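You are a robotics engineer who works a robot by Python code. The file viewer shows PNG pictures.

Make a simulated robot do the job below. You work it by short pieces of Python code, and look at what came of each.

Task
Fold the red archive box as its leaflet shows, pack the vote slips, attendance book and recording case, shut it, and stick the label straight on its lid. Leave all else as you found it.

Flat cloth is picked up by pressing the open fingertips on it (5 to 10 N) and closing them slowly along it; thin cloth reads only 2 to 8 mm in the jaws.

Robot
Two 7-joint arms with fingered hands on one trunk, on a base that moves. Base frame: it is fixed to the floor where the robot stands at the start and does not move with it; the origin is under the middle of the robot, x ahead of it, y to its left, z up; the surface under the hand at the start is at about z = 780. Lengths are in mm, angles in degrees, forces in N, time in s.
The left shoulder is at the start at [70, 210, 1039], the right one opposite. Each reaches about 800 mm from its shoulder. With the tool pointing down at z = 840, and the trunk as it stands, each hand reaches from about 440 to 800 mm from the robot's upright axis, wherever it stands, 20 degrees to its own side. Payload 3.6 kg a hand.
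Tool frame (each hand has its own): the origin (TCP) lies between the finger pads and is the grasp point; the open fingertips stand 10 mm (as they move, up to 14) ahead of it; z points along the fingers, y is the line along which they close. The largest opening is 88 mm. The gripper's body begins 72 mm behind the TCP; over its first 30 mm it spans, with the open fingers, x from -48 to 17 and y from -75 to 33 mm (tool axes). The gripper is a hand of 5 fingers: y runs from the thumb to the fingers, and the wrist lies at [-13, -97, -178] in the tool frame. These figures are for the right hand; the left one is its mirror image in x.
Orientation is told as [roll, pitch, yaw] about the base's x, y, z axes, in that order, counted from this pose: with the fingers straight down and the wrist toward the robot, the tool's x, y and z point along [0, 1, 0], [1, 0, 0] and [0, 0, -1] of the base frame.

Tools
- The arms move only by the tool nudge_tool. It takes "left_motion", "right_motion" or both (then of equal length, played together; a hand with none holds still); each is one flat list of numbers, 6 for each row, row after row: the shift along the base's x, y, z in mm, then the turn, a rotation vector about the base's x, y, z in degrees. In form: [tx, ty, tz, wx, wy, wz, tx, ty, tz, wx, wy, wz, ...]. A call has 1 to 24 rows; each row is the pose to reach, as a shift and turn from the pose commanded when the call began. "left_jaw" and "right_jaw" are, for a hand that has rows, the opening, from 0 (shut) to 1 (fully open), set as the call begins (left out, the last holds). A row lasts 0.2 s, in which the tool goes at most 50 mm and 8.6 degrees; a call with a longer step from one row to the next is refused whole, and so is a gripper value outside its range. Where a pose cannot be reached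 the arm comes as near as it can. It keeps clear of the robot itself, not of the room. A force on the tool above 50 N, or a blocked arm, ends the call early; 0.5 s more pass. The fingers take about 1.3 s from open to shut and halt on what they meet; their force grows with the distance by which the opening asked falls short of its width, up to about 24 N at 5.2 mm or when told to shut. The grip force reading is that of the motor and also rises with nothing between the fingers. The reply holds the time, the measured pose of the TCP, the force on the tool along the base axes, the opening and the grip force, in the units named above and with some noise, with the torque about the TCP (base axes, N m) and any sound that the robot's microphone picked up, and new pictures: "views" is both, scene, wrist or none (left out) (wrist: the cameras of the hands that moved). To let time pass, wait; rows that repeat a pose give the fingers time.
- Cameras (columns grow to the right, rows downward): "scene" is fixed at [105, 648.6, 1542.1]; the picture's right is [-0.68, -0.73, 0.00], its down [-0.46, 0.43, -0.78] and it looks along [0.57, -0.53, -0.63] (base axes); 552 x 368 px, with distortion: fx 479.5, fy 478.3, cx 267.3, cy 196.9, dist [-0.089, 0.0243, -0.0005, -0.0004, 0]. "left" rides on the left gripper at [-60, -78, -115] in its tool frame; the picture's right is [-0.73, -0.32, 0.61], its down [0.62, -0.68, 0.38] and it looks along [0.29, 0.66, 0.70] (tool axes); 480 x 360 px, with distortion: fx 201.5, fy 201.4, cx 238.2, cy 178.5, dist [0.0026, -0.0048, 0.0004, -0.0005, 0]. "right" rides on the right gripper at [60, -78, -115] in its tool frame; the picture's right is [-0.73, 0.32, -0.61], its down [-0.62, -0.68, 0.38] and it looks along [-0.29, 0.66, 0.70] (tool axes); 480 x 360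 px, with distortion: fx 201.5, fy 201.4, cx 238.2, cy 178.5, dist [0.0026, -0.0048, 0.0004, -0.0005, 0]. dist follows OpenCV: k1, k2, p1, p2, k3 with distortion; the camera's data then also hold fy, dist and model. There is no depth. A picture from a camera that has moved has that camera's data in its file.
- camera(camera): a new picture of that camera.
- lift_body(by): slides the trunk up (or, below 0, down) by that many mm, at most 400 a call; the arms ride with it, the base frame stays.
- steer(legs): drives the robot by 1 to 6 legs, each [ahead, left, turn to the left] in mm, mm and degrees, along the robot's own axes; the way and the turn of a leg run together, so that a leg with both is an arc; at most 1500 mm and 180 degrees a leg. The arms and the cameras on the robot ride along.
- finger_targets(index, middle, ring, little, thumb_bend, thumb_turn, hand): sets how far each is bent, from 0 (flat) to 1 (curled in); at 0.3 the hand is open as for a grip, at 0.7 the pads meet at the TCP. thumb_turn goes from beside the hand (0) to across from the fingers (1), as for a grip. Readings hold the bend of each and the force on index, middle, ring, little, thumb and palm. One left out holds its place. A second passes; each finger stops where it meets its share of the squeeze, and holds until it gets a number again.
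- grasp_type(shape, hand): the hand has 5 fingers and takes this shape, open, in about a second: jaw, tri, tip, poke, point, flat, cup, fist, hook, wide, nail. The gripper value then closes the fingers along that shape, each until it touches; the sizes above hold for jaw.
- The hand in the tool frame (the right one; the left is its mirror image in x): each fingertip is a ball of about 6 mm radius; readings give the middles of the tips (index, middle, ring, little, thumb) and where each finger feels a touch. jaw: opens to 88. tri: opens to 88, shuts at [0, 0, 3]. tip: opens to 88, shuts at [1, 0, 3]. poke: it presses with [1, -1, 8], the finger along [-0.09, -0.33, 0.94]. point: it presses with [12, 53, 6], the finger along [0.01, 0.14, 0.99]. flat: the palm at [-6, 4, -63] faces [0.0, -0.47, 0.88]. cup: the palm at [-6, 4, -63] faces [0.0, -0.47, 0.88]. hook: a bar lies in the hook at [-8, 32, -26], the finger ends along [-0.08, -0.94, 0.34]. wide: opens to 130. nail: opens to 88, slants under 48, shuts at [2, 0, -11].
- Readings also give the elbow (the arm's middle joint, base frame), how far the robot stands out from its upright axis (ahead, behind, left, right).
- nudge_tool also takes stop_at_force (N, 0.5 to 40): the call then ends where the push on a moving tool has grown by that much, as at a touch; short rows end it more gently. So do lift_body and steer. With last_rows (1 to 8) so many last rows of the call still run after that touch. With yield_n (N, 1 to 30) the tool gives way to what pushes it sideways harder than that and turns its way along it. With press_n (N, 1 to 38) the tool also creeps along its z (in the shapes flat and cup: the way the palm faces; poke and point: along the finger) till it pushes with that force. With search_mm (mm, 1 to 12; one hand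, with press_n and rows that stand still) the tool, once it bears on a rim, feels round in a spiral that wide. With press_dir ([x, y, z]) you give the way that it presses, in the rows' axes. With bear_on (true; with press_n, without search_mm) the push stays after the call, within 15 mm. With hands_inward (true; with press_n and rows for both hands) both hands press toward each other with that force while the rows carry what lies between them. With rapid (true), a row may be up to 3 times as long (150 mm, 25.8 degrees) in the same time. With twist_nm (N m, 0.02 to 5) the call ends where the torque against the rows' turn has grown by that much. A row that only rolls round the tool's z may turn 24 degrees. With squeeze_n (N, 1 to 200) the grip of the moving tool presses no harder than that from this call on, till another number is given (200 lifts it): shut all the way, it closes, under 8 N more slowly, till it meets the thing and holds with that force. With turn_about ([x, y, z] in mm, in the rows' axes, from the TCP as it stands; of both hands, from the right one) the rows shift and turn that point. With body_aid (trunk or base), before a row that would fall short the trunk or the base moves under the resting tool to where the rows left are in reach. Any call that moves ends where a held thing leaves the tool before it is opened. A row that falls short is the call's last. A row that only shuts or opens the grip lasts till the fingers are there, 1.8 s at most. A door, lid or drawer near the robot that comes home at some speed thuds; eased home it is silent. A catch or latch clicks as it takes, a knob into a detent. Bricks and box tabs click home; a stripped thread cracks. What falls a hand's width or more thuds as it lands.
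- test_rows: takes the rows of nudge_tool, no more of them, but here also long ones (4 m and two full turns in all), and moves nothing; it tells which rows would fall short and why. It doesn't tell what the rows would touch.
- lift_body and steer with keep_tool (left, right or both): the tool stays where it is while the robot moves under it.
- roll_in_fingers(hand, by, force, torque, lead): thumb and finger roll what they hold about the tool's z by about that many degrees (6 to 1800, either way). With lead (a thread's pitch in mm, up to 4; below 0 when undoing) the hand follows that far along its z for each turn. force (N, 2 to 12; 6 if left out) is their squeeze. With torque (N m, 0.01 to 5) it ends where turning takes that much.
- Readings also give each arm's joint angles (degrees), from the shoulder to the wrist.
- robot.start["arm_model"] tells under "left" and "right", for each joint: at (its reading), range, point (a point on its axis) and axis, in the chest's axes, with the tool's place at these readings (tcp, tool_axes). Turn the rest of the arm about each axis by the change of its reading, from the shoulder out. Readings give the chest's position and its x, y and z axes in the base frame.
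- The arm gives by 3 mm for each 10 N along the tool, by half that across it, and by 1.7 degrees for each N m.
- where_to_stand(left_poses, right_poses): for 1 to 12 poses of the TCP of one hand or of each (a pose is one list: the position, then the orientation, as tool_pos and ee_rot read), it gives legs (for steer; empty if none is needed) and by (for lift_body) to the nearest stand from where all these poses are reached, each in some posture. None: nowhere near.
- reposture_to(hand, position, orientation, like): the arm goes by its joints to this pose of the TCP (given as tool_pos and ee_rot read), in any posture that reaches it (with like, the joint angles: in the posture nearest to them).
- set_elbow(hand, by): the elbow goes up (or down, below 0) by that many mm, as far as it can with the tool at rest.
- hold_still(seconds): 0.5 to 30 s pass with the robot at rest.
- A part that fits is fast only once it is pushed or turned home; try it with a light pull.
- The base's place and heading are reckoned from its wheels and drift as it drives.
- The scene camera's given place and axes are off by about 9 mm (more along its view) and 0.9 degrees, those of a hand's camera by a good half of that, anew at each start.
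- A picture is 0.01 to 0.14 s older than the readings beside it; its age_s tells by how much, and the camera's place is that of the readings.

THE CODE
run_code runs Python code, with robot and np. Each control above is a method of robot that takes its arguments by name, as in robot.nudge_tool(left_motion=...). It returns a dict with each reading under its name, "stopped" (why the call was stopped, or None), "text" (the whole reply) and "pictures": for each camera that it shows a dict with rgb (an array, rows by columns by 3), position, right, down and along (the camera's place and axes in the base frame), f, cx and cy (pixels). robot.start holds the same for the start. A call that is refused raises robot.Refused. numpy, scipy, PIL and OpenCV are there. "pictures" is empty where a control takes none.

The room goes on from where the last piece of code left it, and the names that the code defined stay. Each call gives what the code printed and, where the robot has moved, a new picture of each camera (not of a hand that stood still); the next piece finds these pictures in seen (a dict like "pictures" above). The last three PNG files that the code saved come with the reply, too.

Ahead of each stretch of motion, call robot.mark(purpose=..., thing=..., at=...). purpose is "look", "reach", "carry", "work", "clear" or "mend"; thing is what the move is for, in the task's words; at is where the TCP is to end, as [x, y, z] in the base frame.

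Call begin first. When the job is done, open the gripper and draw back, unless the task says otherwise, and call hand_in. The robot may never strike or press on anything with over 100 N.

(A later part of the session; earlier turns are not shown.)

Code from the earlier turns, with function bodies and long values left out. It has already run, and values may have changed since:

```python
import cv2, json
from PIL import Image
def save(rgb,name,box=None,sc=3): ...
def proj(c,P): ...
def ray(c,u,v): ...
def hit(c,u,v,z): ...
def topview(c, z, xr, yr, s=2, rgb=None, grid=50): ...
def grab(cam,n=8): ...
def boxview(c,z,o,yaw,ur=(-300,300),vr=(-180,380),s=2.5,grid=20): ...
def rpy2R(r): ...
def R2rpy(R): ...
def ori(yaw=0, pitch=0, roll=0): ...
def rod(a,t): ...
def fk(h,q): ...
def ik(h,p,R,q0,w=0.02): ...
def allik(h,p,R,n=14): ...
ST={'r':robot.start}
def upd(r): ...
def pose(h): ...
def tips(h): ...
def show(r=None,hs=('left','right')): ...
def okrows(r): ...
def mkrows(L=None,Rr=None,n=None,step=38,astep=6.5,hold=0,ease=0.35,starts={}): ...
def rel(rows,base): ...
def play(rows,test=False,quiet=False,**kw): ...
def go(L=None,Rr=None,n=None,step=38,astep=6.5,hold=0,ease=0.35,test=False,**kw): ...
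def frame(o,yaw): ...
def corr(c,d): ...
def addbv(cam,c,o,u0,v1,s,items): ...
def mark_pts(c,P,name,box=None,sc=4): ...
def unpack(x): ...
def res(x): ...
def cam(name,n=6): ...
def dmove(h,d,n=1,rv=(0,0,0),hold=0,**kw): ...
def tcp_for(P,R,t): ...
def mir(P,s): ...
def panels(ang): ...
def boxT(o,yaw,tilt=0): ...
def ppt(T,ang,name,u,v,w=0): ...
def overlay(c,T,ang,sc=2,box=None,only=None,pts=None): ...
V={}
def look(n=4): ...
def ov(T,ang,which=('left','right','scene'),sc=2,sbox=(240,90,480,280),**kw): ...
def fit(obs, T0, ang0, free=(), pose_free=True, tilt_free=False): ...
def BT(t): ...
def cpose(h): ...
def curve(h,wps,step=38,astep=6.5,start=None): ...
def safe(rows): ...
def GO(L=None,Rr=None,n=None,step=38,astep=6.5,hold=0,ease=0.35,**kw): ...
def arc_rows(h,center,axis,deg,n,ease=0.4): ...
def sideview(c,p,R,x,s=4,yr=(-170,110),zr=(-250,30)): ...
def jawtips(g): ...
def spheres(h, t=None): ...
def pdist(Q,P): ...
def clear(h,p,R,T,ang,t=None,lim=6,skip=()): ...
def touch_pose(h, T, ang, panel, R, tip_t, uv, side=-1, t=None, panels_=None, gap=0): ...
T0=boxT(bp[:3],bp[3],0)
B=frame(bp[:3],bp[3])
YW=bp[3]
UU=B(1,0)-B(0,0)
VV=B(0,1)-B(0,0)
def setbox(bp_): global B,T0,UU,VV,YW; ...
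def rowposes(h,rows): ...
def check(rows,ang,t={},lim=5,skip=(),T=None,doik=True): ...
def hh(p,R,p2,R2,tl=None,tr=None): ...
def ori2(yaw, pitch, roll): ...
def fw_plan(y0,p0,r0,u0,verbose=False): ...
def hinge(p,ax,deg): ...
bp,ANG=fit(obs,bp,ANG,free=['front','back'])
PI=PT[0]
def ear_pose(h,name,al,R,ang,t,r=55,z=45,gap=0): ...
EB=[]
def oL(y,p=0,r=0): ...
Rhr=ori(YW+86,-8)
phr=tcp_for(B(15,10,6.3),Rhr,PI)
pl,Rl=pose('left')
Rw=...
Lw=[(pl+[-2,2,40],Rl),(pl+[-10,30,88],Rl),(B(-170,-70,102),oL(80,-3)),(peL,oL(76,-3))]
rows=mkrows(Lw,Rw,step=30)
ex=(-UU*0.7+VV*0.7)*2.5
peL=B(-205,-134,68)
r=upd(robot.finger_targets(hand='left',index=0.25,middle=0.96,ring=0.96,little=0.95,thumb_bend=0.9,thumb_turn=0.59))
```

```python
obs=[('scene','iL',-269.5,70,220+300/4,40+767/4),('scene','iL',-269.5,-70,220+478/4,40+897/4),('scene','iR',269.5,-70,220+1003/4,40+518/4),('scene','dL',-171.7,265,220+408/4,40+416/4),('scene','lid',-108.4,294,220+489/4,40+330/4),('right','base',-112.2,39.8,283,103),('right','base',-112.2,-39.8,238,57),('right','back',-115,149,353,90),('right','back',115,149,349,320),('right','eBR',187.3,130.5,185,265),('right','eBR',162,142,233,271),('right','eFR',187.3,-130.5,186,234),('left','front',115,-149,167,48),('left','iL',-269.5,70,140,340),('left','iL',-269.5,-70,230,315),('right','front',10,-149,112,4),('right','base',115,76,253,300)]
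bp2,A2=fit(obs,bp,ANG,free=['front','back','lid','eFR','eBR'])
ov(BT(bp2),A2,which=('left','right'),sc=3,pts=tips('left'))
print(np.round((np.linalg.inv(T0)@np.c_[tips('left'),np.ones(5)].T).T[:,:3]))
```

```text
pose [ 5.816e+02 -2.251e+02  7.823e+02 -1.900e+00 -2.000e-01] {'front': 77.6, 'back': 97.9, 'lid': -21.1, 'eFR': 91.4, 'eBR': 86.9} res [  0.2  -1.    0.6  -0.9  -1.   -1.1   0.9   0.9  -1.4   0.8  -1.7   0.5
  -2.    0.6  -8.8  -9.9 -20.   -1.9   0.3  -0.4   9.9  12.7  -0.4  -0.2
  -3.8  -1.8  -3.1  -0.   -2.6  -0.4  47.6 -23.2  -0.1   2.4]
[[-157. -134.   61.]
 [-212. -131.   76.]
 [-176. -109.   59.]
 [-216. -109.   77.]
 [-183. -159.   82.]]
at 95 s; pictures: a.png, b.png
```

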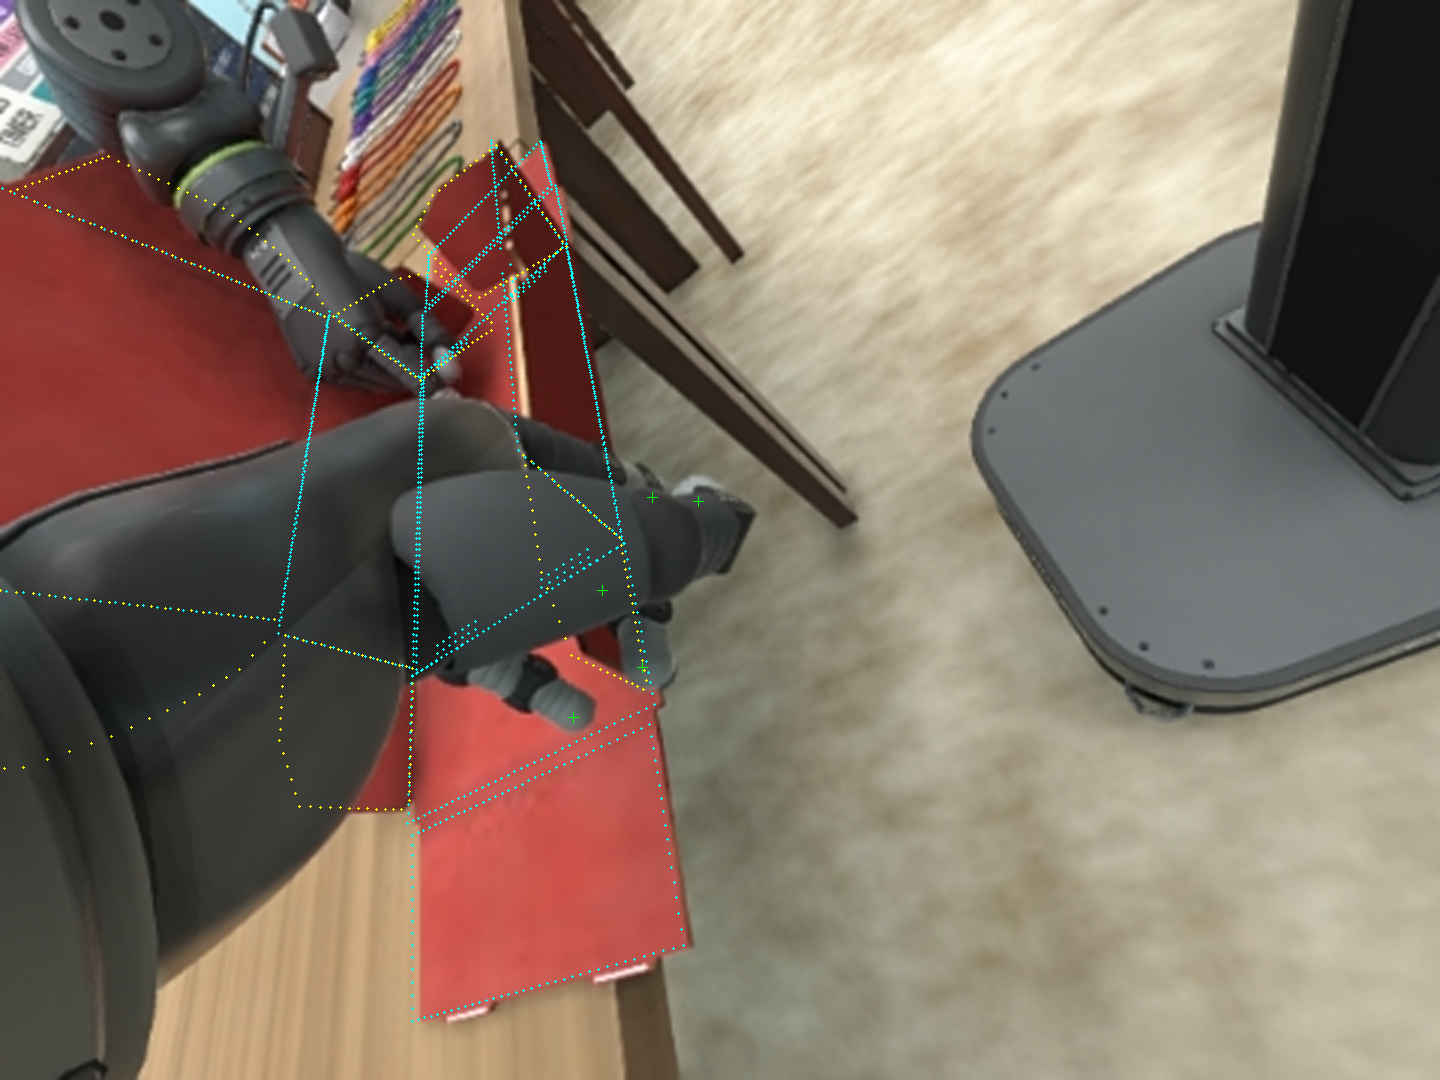

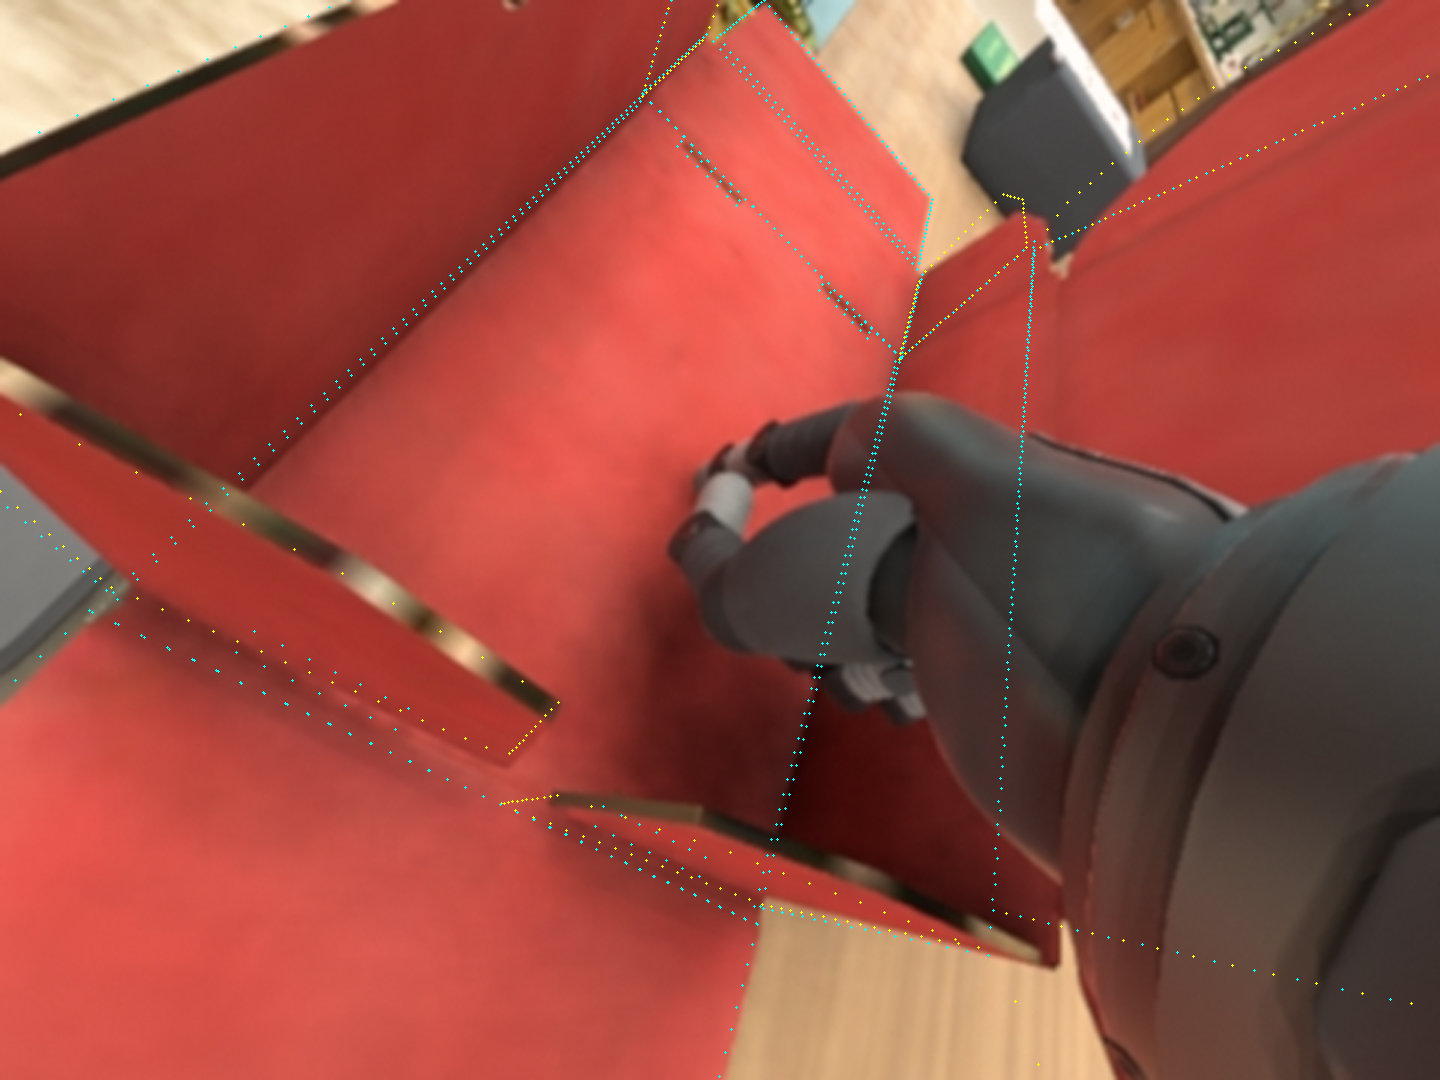

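```python
bp=(581.6,-225.1,782.3,-2.0,0); setbox(bp); ANG=dict(front=77.5,back=85,lid=0,eFR=88,eBR=85)
r=upd(robot.finger_targets(hand='left',middle=0.96,ring=0.96,little=0.95)); print(r['left_fingertips'],r['left_bend'],r['left_finger forces'])
LT=np.array(r['left_fingertips'])*[-1,1,1]; LI=np.array(r['left_fingertips'][0])
A0=dict(ANG,front=88,back=88)
EF=[];EB=[]
for al,o,fr in [(-14,(76,-8,-6),78),(20,(76,-8,-6),88),(50,(74,-8,-4),90),(80,(72,-10,0),90),(110,(70,-12,3),89),(138,(66,-12,5),89)]:
    R=oL(*o); p=ear_pose('left','eFL',al,R,dict(A0,front=fr),LT,z=42); EF.append((p,R)); print(al,p.round(),clear('left',p,R,T0,dict(A0,eFL=al,front=fr),t=LT,lim=8),round(hh(p,R,*pose('right'))))
for al,o,bk in [(-12,(80,-4,6),85),(20,(72,-6,4),88),(50,(62,-8,0),90),(80,(52,-10,0),90),(110,(45,-10,0),89),(140,(42,-10,0),89)]:
    R=oL(*o); p=ear_pose('left','eBL',al,R,dict(A0,back=bk),LT,z=42); EB.append((p,R)); print(al,p.round(),clear('left',p,R,T0,dict(A0,eFL=88,eBL=al,back=bk),t=LT,lim=8),round(hh(p,R,*pose('right'))))
```

```text
[[-6.0, 53.7, -0.5], [7.6, -9.9, -42.9], [20.5, -18.0, -32.3], [26.0, -14.3, -40.2], [-29.4, 20.7, -20.2]] [0.26, 0.96, 0.88, 0.9, 0.95, 0.68] [0.1, 0.0, 0.0, 0.0, 0.1, 0.0]
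-14 [478.  -2. 825.] ['eFL:i+0@(-167,-137,-9)'] 204
20 [518.  -0. 831.] ['eFL:i+0@(-168,-128,-8)'] 188
50 [542. -13. 831.] ['eFL:i-0@(-168,-137,-9)'] 167
80 [556. -36. 832.] ['eFL:i-0@(-170,-137,-9)'] 141
110 [555. -67. 835.] ['eFL:i-0@(-173,-137,-9)'] 112
138 [545. -87. 834.] ['eFL:tT+0@(-137,-147,-8)'] 96
-12 [686.  -7. 824.] ['eBL:i+0@(-169,137,-9)'] 189
20 [646.  -5. 828.] ['eBL:i+0@(-168,137,-9)'] 180
50 [610. -18. 830.] ['eBL:i+0@(-168,137,-9)'] 162
80 [585. -44. 832.] ['eBL:i-0@(-168,137,-9)'] 137
110 [577. -76. 833.] ['eBL:i+0@(-169,137,-9)', 'eFL:tT+1@(-178,-142,5)'] 109
140 [ 585. -105.  833.] ['eBL:i+0@(-171,137,-9)'] 85
at 98 s; pictures: scene
```

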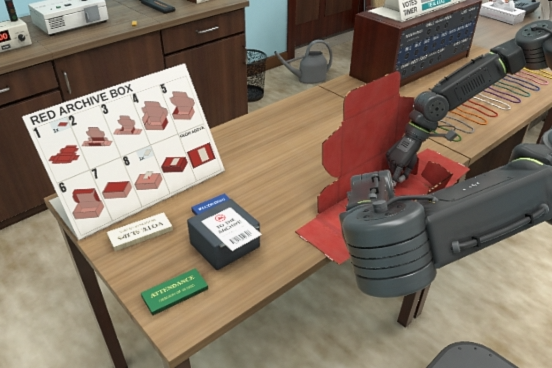

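```python
EF=[];EB=[]
for al,o,fr in [(-14,(78,-8,-6),78),(20,(78,-8,-6),88),(50,(80,-10,-4),90),(80,(80,-12,0),90),(110,(80,-15,3),89),(138,(80,-17,5),89)]:
    R=oL(*o); p=ear_pose('left','eFL',al,R,dict(A0,front=fr),LT,z=44); EF.append((p,R)); print(al,p.round(),clear('left',p,R,T0,dict(A0,eFL=al,front=fr),t=LT,lim=8),round(hh(p,R,*pose('right'))))
for al,o,bk in [(-12,(84,-4,8),85),(20,(74,-6,4),88),(50,(64,-12,0),90),(80,(56,-18,4),90),(110,(50,-20,6),89),(141,(44,-18,4),89)]:
    R=oL(*o); p=ear_pose('left','eBL',al,R,dict(A0,back=bk),LT,z=45); EB.append((p,R)); print(al,p.round(),clear('left',p,R,T0,dict(A0,eFL=88,eBL=al,back=bk),t=LT,lim=10),round(hh(p,R,*pose('right'))))
robot.mark(purpose='work',thing='fold in the front left ear of the red archive box',at=EF[-1][0].tolist())
r=GO(EF,None,step=16,astep=4); show(hs=('right',))
look(3); ov(T0,dict(ANG,eFL=132,front=85),which=('left','right'),sc=3)
```

```text
-14 [479.  -2. 827.] ['eFL:i+0@(-167,-139,-9)'] 204
20 [520.  -0. 833.] ['eFL:i+0@(-168,-130,-8)'] 188
50 [548. -13. 835.] ['eFL:i-0@(-167,-139,-9)'] 168
80 [563. -36. 836.] ['eFL:i+0@(-170,-139,-9)'] 142
110 [565. -65. 839.] ['eFL:i+0@(-173,-139,-8)'] 113
138 [552. -92. 841.] ['eFL:i+0@(-175,-138,-8)'] 92
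-12 [690.  -7. 827.] ['eBL:iT+0@(-170,121,-8)'] 190
20 [648.  -5. 831.] ['eBL:i+0@(-168,140,-9)'] 180
50 [613. -18. 837.] ['eBL:i+0@(-167,140,-9)'] 162
80 [590. -43. 842.] ['eBL:i-0@(-165,139,-9)'] 138
110 [581. -73. 845.] ['eBL:i+0@(-167,139,-9)'] 111
141 [ 587. -104.  843.] ['eBL:i+0@(-170,139,-9)'] 86
t 101.0 stopped: None
  left [554.6, -93.9, 840.7] [-4.9, 17.2, -84.0] F [0.4, 0.4, 0.0] w 38.7 ff [1.0, 0.0, 0.0, 0.0, 0.0, 0.0] q [90.0, 43.0, -116.0, 107.0, 96.0, -49.0, -23.0]
  > left joints allow a turn about the tool's z of: [80.0, -150.0]
t 101.0 stopped: None
  right [597.8, -295.8, 792.5] [0.1, 6.2, 83.5] F [-1.1, -4.8, 18.8] w 80.6 ff [18.0, 0.0, 0.1, 0.0, 0.0, 0.0] q [83.0, 34.0, -116.0, 94.0, 101.0, -33.0, -34.0]
  > left joints allow a turn about the tool's z of: [80.0, -150.0]
at 101 s; pictures: scene, left, a.png, b.png
```

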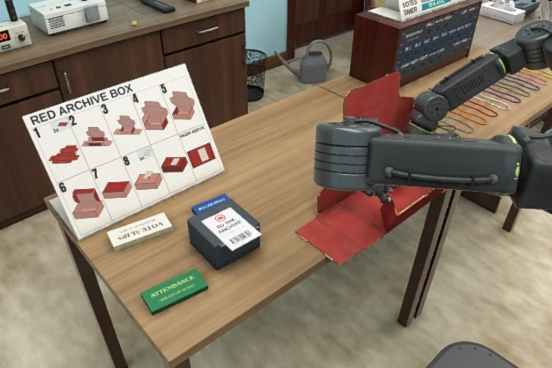

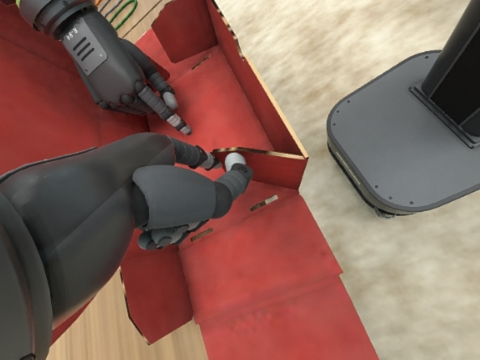

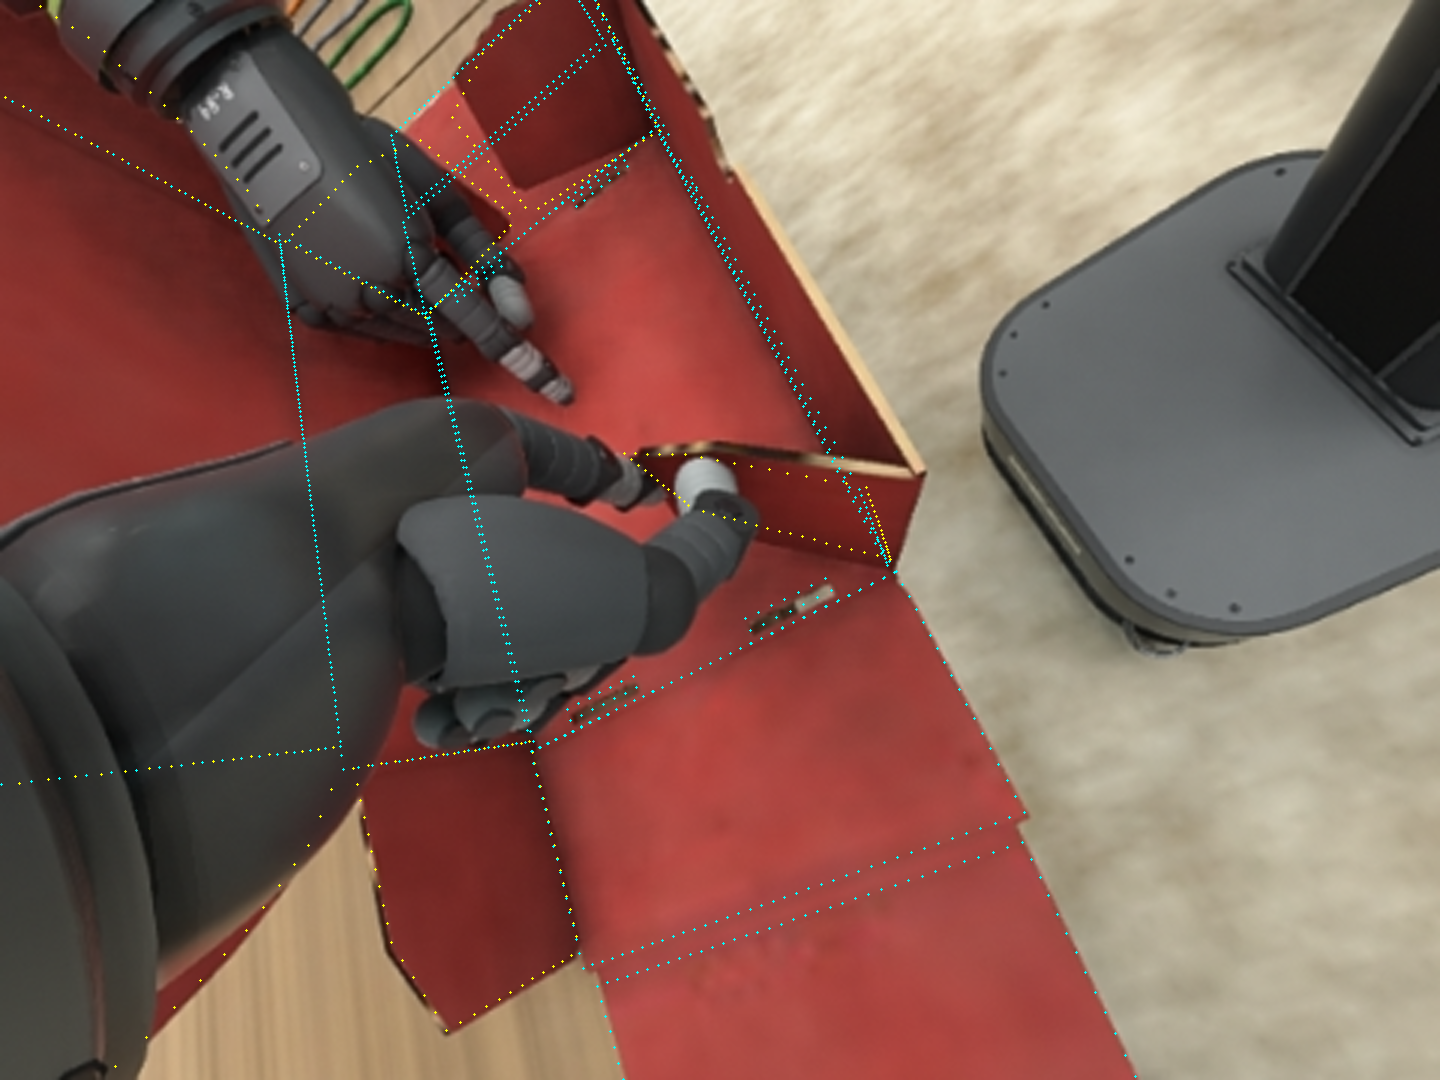

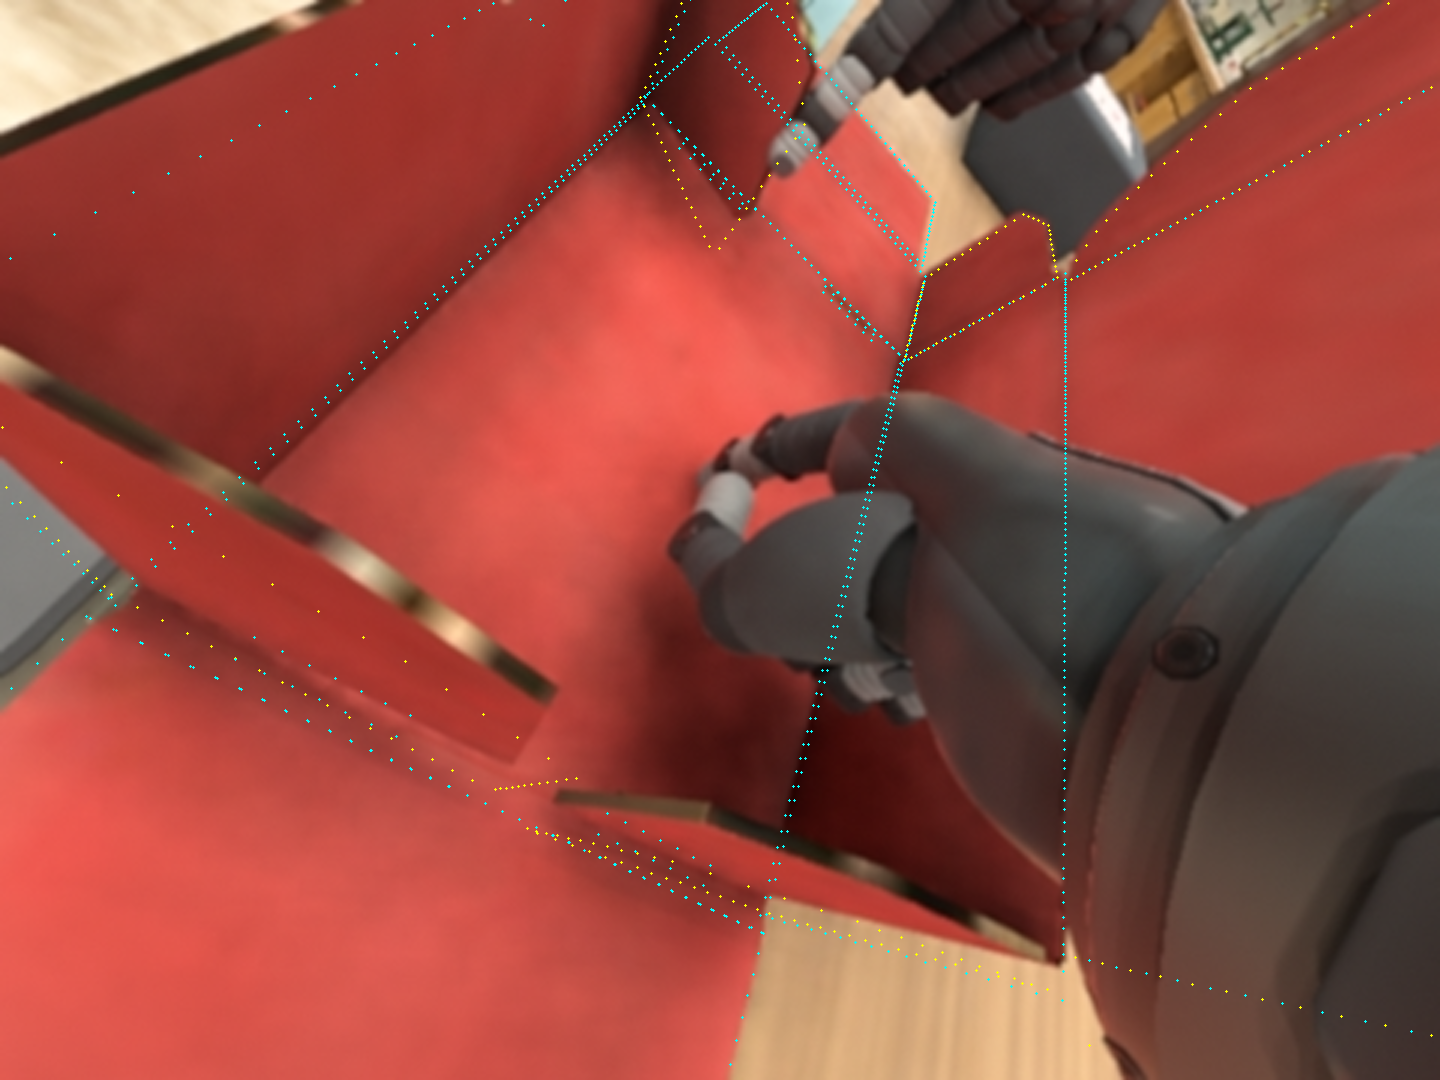

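```python
obs=[('left','front',-115,-149,306,157),('left','eFL',-187.3,-130.5,214,151),('left','eFL',-162,-142,236,148),('right','eFL',-187.3,-82,251,69),('right','eFL',-187.3,-130.5,270,24),('left','oL',-192.7,-76.5,342,273),('left','eBL',-187.3,130.5,149,344),('left','base',-112.2,-39.8,264,203),('left','base',-112.2,39.8,202,235),('left','eFR',187.3,-130.5,152,25),('left','eFR',187.3,-82,172,60),('right','eFR',187.3,-130.5,185,230),('right','eBR',187.3,130.5,185,265),('right','eBR',162,142,236,268),('right','back',-115,149,354,90)]
bp2,A2=fit(obs,bp,dict(ANG,eFL=128),free=['front','back','eFL','eFR','eBR'])
print(clear('left',*pose('left'),BT(bp2),A2,lim=6), ST['r']['left_fingertips'][0])
```

```text
pose [ 581.8 -222.7  782.3   -2.1   -0. ] {'front': 75.1, 'back': 99.1, 'eFL': 126.8, 'eFR': 90.1, 'eBR': 85.9} res [  0.1   0.5  -2.7  -0.5   2.6   0.8  -2.7   4.4   1.1  -0.7   0.3   0.9
  12.6  -2.   -1.3   0.5  -1.6  -0.5  -1.2   2.2  -0.6   3.3  -2.   -0.2
  -0.3  -0.8   6.7  14.2  -8.9 -11.2]
['eFL:iT-1@(-193,-106,1)'] [-1.5, 62.6, -4.4]
at 101 s; pictures: none, as the robot has not moved
```

```python
LT=np.array(ST['r']['left_fingertips'])*[-1,1,1]; LI=np.array(ST['r']['left_fingertips'][0])
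R=oL(80,-17,5); p=ear_pose('left','eFL',135,R,dict(ANG,front=74),LT,z=38,r=60); print(p,pose('left')[0],clear('left',p,R,T0,dict(ANG,front=74,eFL=135),lim=8))
r=GO([(p,R)],None,n=3,hold=1); print(r['left_fingertips'][0])
look(3); ov(T0,dict(ANG,eFL=134,front=75),which=('left','right'),sc=2)
```

```text
[538.10633009 -85.22995475 844.87230069] [554.6 -93.9 840.7] ['eFL:iT+0@(-175,-114,-8)']
t 102.9 stopped: None
  left [539.9, -87.3, 848.7] [-4.8, 16.2, -83.6] F [6.2, -5.3, 6.0] w 34.6 ff [9.5, 0.0, 0.0, 0.1, 0.1, 0.0] q [91.0, 46.0, -116.0, 112.0, 94.0, -47.0, -22.0]
  > left joints allow a turn about the tool's z of: [90.0, -150.0]
[-4.4, 61.3, -3.6]
at 103 s; pictures: scene, left, a.png, b.png
```

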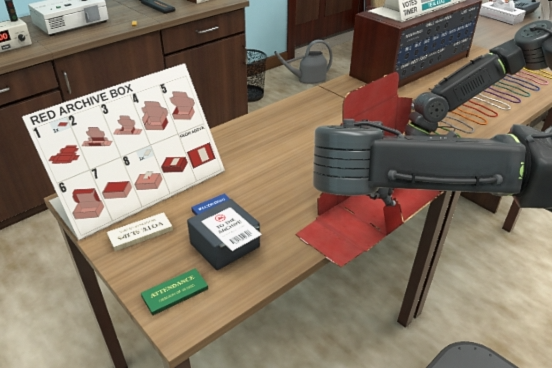

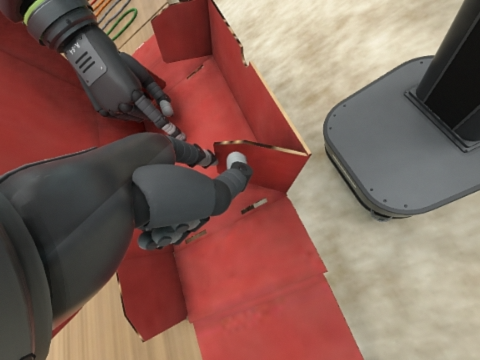

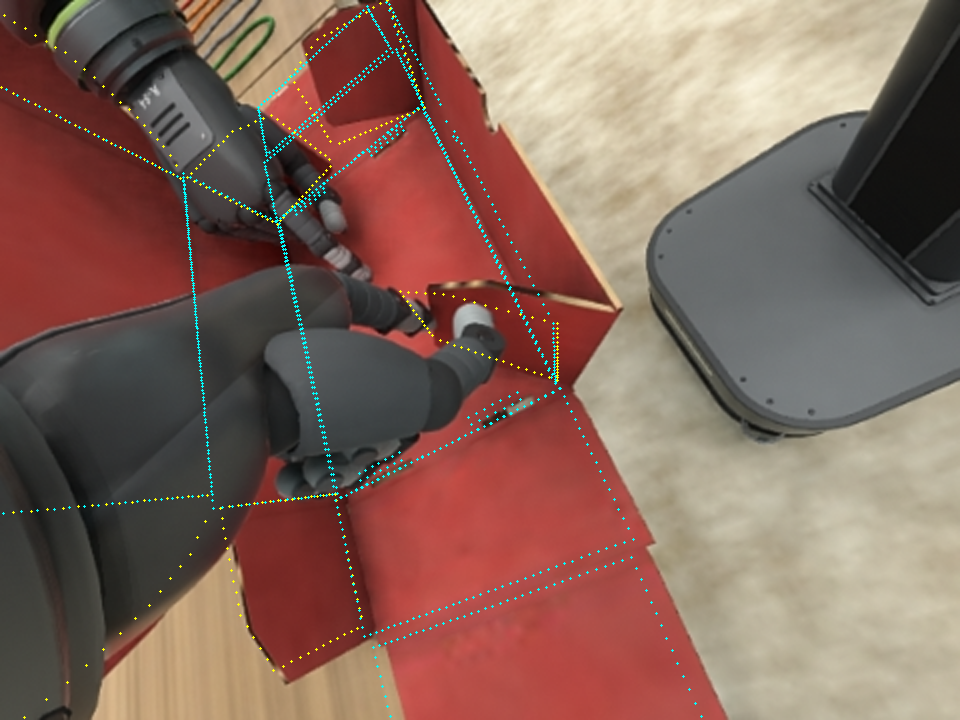

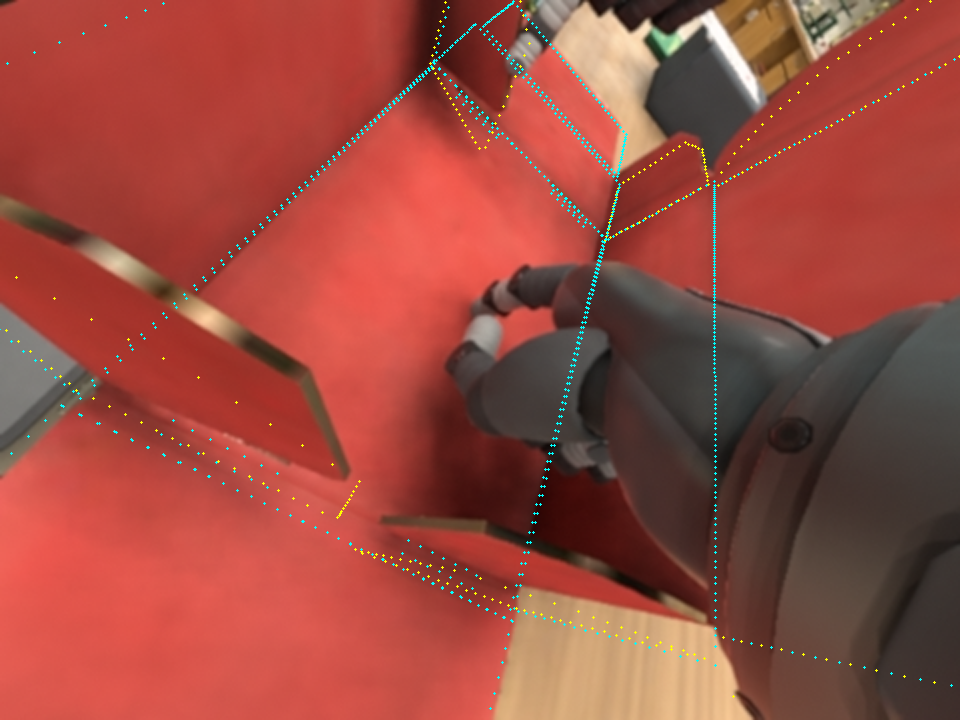

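```python
robot.mark(purpose='mend',thing='free the finger from the front left ear',at=(EF[3][0]-UU*14).tolist())
Lw=[(np.array([555.,-89,842]),EF[5][1]),(EF[4][0]-UU*12+VV*2,EF[4][1]),(EF[3][0]-UU*18,EF[3][1])]
r=GO(Lw,None,step=12,hold=1); print(r['left_fingertips'][0]); show(hs=('right',))
look(3); ov(T0,dict(ANG,eFL=85,front=75),which=('left','right'),sc=3)
```

```text
t 106.3 stopped: None
  left [561.9, -16.3, 833.5] [-0.2, 12.5, -84.1] F [0.6, -0.1, 0.6] w 28.1 ff [0.2, 0.0, 0.1, 0.1, 0.1, 0.0] q [89.0, 57.0, -116.0, 108.0, 98.0, -45.0, -42.0]
  > left joints allow a turn about the tool's z of: [100.0, -90.0]
[-7.8, 53.0, 1.2]
t 106.3 stopped: None
  right [597.4, -292.8, 793.5] [0.0, 6.0, 83.9] F [-3.0, 4.6, 17.6] w 0.1 ff [17.4, 0.0, 0.0, 0.1, 0.0, 0.0] q [82.0, 34.0, -116.0, 93.0, 101.0, -33.0, -35.0]
  > left joints allow a turn about the tool's z of: [100.0, -90.0]
at 106 s; pictures: scene, right, left, a.png, b.png
```

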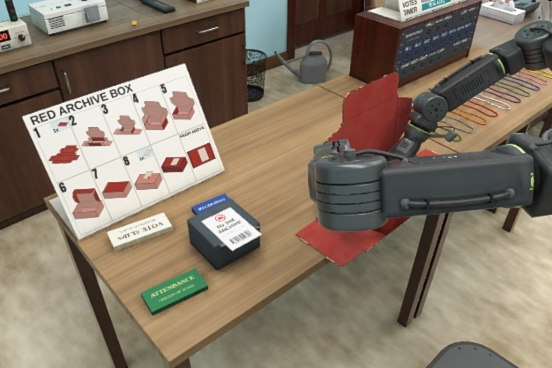

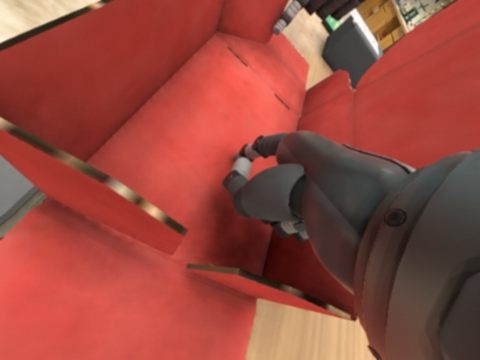

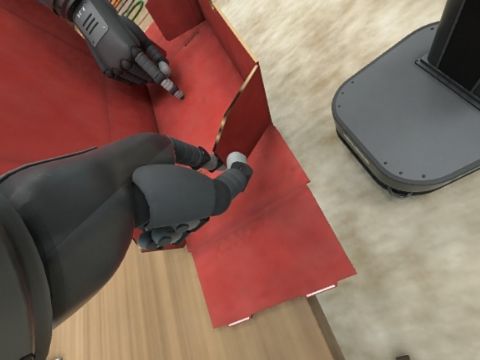

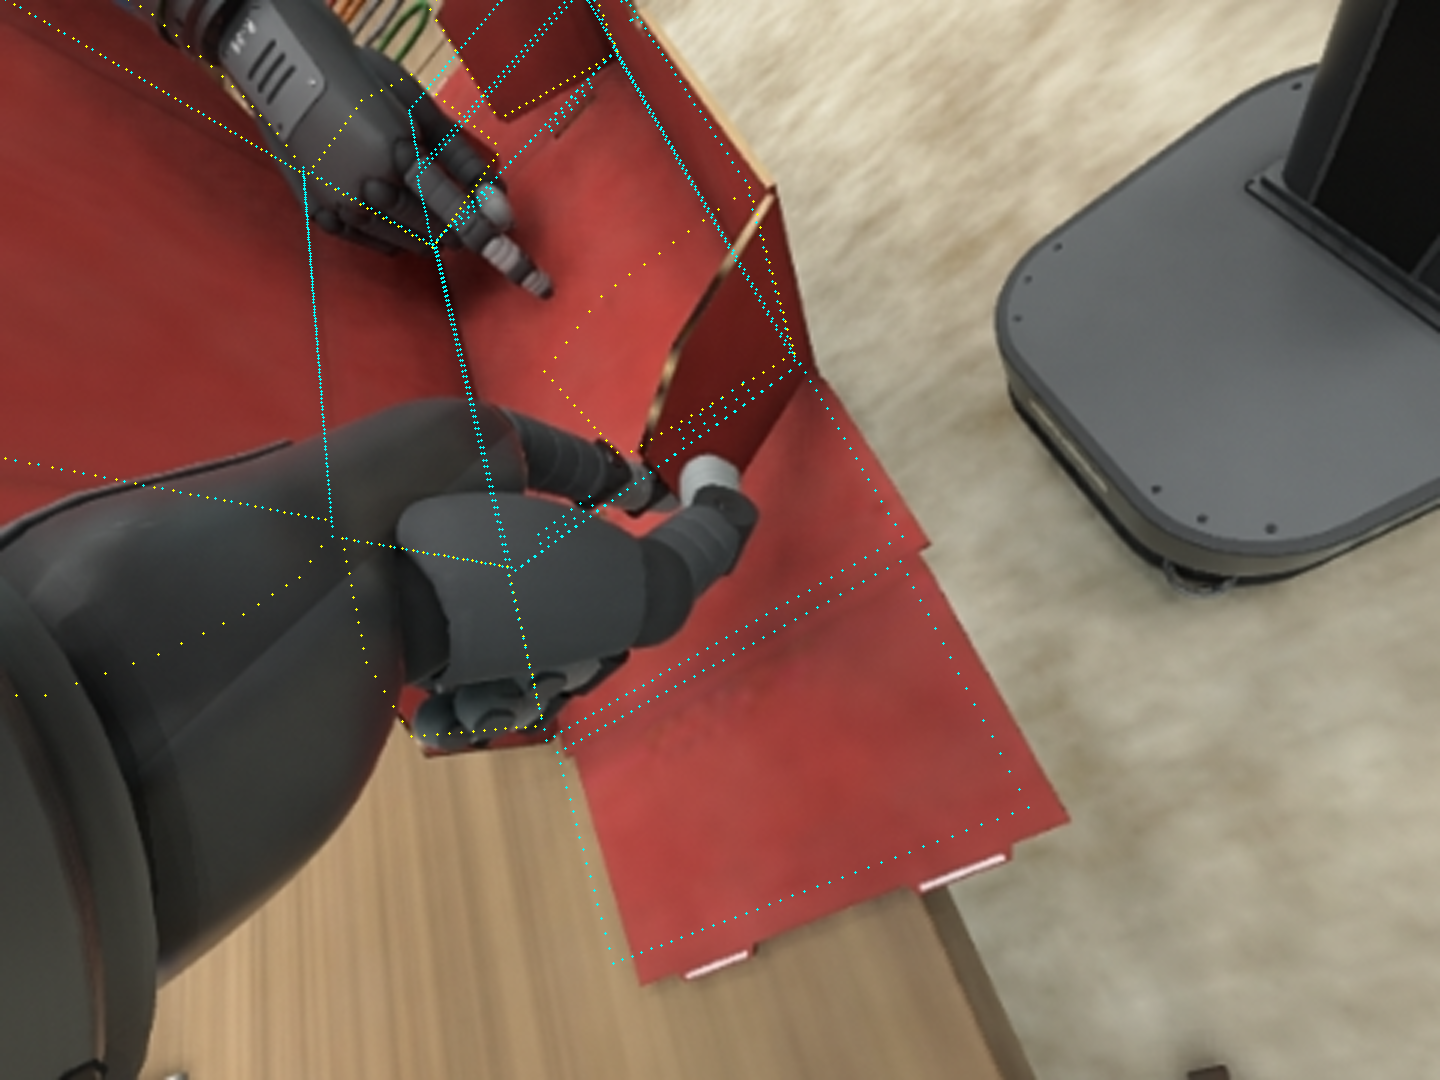

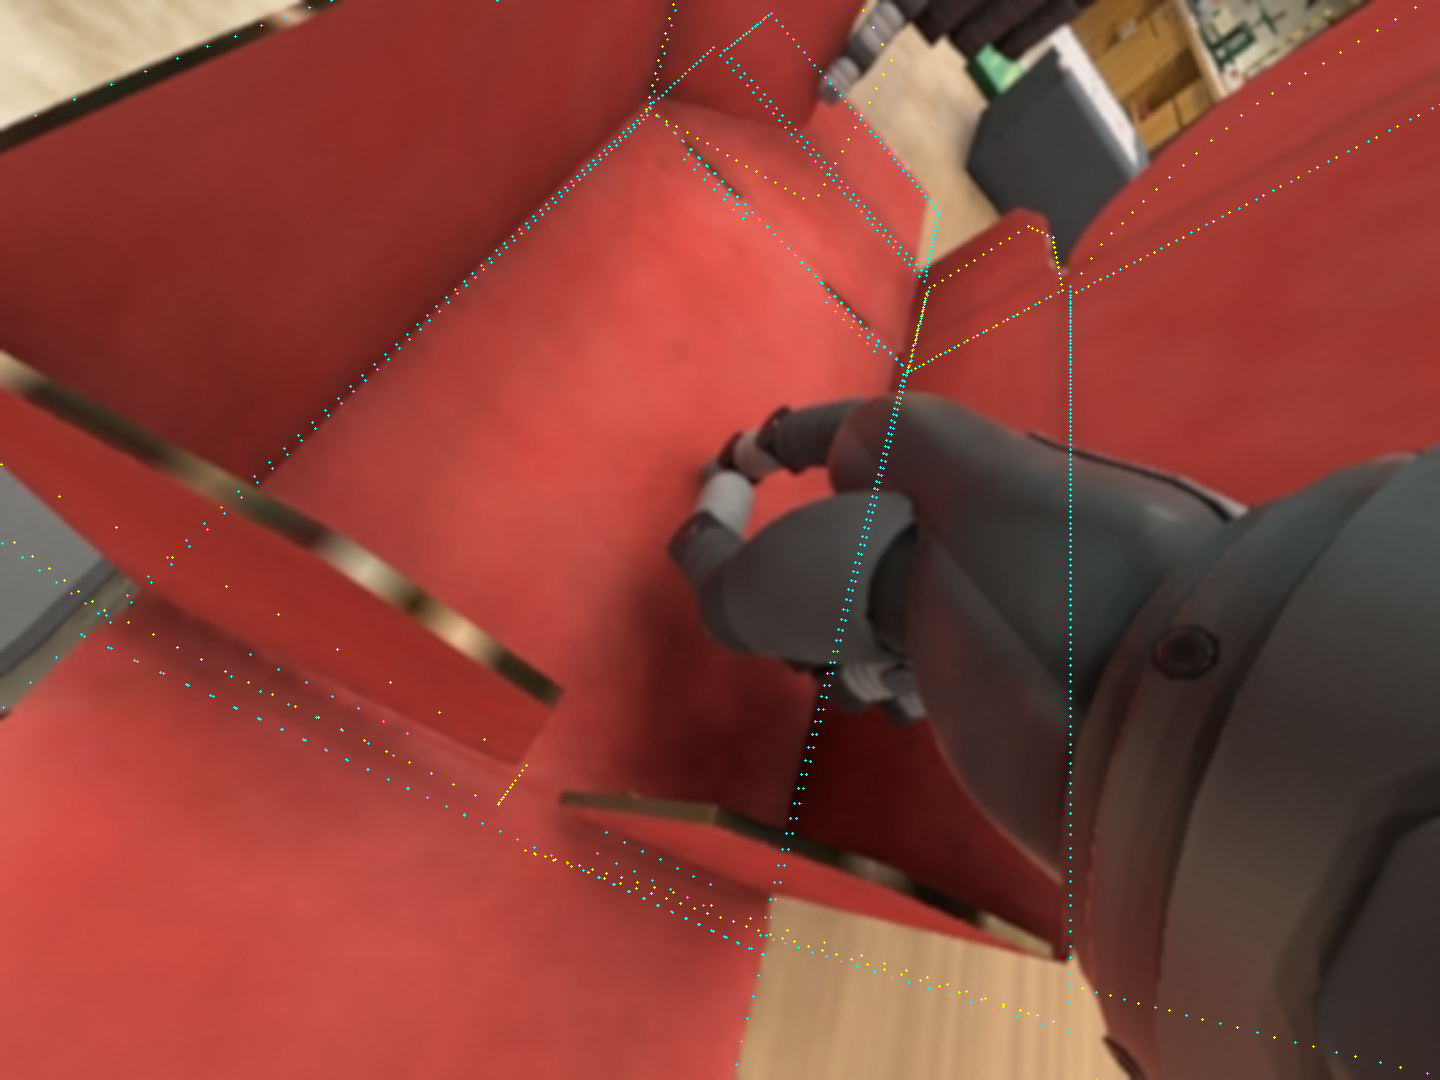

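```python
obs=[('left','front',-115,-149,257,62),('left','eFL',-187.3,-130.5,214,151),('left','eFL',-162,-142,223,116),('right','eFL',-187.3,-82,266,42),('left','oL',-192.7,-76.5,310,181),('left','iL',-269.5,-70,357,273),('left','iL',-269.5,70,213,328),('left','eBL',-187.3,130.5,142,252),('left','base',112.2,-39.8,191,38),('right','eFR',187.3,-130.5,186,230),('right','iL',-269.5,70,309,64),('right','back',-115,149,355,89),('right','back',115,149,355,319)]
bp,A2=fit(obs,bp,dict(ANG,eFL=62),free=['front','back','eFL','eFR']); setbox(bp)
print(clear('left',*pose('left'),BT(bp),A2,lim=6))
a=cv2.resize(V['left']['rgb'][110:200,180:270],None,fx=9,fy=9,interpolation=cv2.INTER_CUBIC); b=cv2.resize(V['right']['rgb'][0:90,230:320],None,fx=9,fy=9,interpolation=cv2.INTER_CUBIC)
Image.fromarray(np.clip(np.hstack([a,b]).astype(float)*1.6,0,255).astype(np.uint8)).save('a.png')
```

```text
pose [ 578.6 -217.2  782.3   -1.    -0. ] {'front': 75.7, 'back': 84.6, 'eFL': 55.1, 'eFR': 88.9} res [-1.4 -1.9 -1.3  0.8  2.1 -0.2  2.5 -0.3  0.5 -0.3  1.3  1.  -0.3  1.1
 -0.  -0.1  0.2 -1.   0.1  0.   1.4  0.7 -1.  -1.2  0.3  2.5]
['eFL:iT+1@(-185,-101,7)']
at 106 s; pictures: a.png
```

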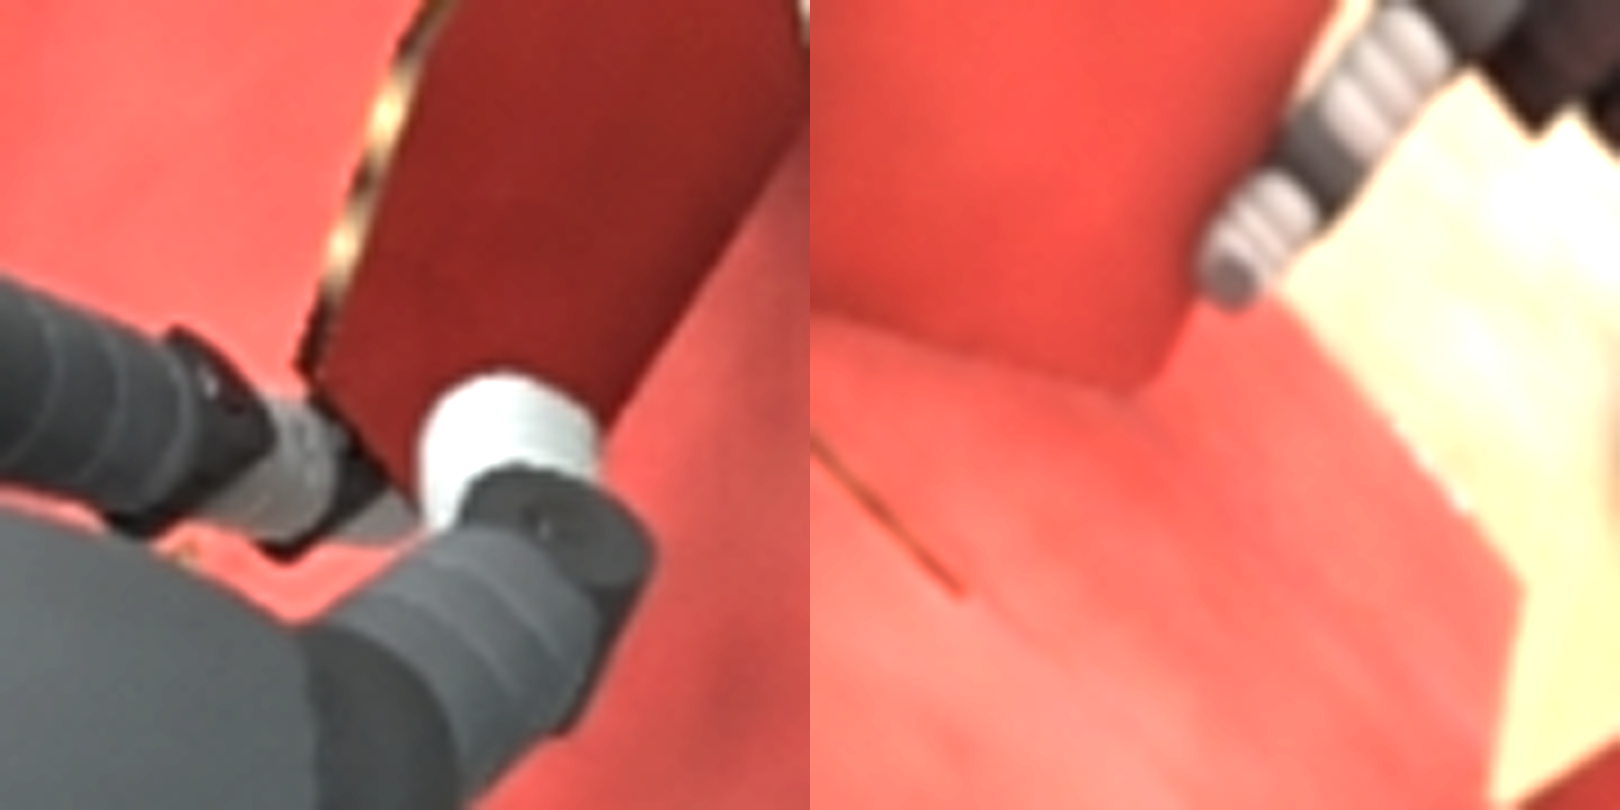

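```python
ANG.update(front=76,back=84.6)
LT=np.array(ST['r']['left_fingertips'])*[-1,1,1]; LI=np.array(ST['r']['left_fingertips'][0])
pl,Rl=pose('left')
EF=[]
for al,o,fr in [(55,(80,-12,-4),76),(85,(80,-14,0),76),(112,(80,-16,0),74),(135,(80,-17,0),72)]:
    R=oL(*o); p=ear_pose('left','eFL',al,R,dict(ANG,front=fr),LT,z=40,r=50); EF.append((p,R)); print(al,p.round(),clear('left',p,R,T0,dict(ANG,eFL=al,front=fr),t=LT,lim=8))
Lw=[(pl+VV*13-UU*6,Rl),(pl+VV*6-UU*22,Rl)]+EF
rows=mkrows(Lw,None,step=13,astep=4)
for i,(p,R) in enumerate(rowposes('left',rows)): print(i,(np.linalg.inv(T0)@np.r_[p+R@LI,1])[:3].round(),clear('left',p,R,T0,dict(ANG,eFL=72),lim=3))
```

```text
55 [529. -10. 841.] ['eFL:i+0@(-168,-143,-8)']
85 [543. -34. 846.] ['eFL:i+0@(-170,-134,-9)']
112 [542. -60. 849.] ['eFL:i+0@(-172,-134,-9)']
135 [531. -81. 848.] ['eFL:iT+0@(-165,-116,-8)']
0 [-152.  -11.   39.] []
1 [-160.  -10.   39.] []
2 [-170.  -16.   39.] []
3 [-168.  -29.   40.] []
4 [-161.  -46.   43.] []
5 [-153.  -53.   46.] []
6 [-141.  -43.   48.] ['eFL:i-1@(-168,-134,-8)']
7 [-128.  -38.   50.] ['eFL:iT-4@(-165,-116,2)']
8 [-114.  -39.   51.] []
9 [-102.  -40.   51.] ['eFL:tT+2@(-146,-153,1)']
10 [-92. -44.  50.] []
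11 [-85. -50.  49.] []
at 106 s; pictures: none, as the robot has not moved
```

```python
robot.mark(purpose='work',thing='fold in the front left ear of the red archive box',at=EF[-1][0].tolist())
r=play(safe(rows)); print(r['left_fingertips'][0])
look(3); ov(T0,dict(ANG,eFL=134,front=72),which=('left','right'),sc=2)
```

```text
t 109.2 stopped: None
  left [532.4, -81.0, 849.8] [0.0, 17.1, -82.2] F [1.4, 0.4, 0.7] w 28.0 ff [1.3, 0.1, 0.1, 0.1, 0.1, 0.1] q [92.0, 49.0, -117.0, 117.0, 85.0, -48.0, -15.0]
  > left joints allow a turn about the tool's z of: [100.0, -140.0]
[-7.8, 51.6, 1.8]
at 109 s; pictures: scene, left, a.png, b.png
```

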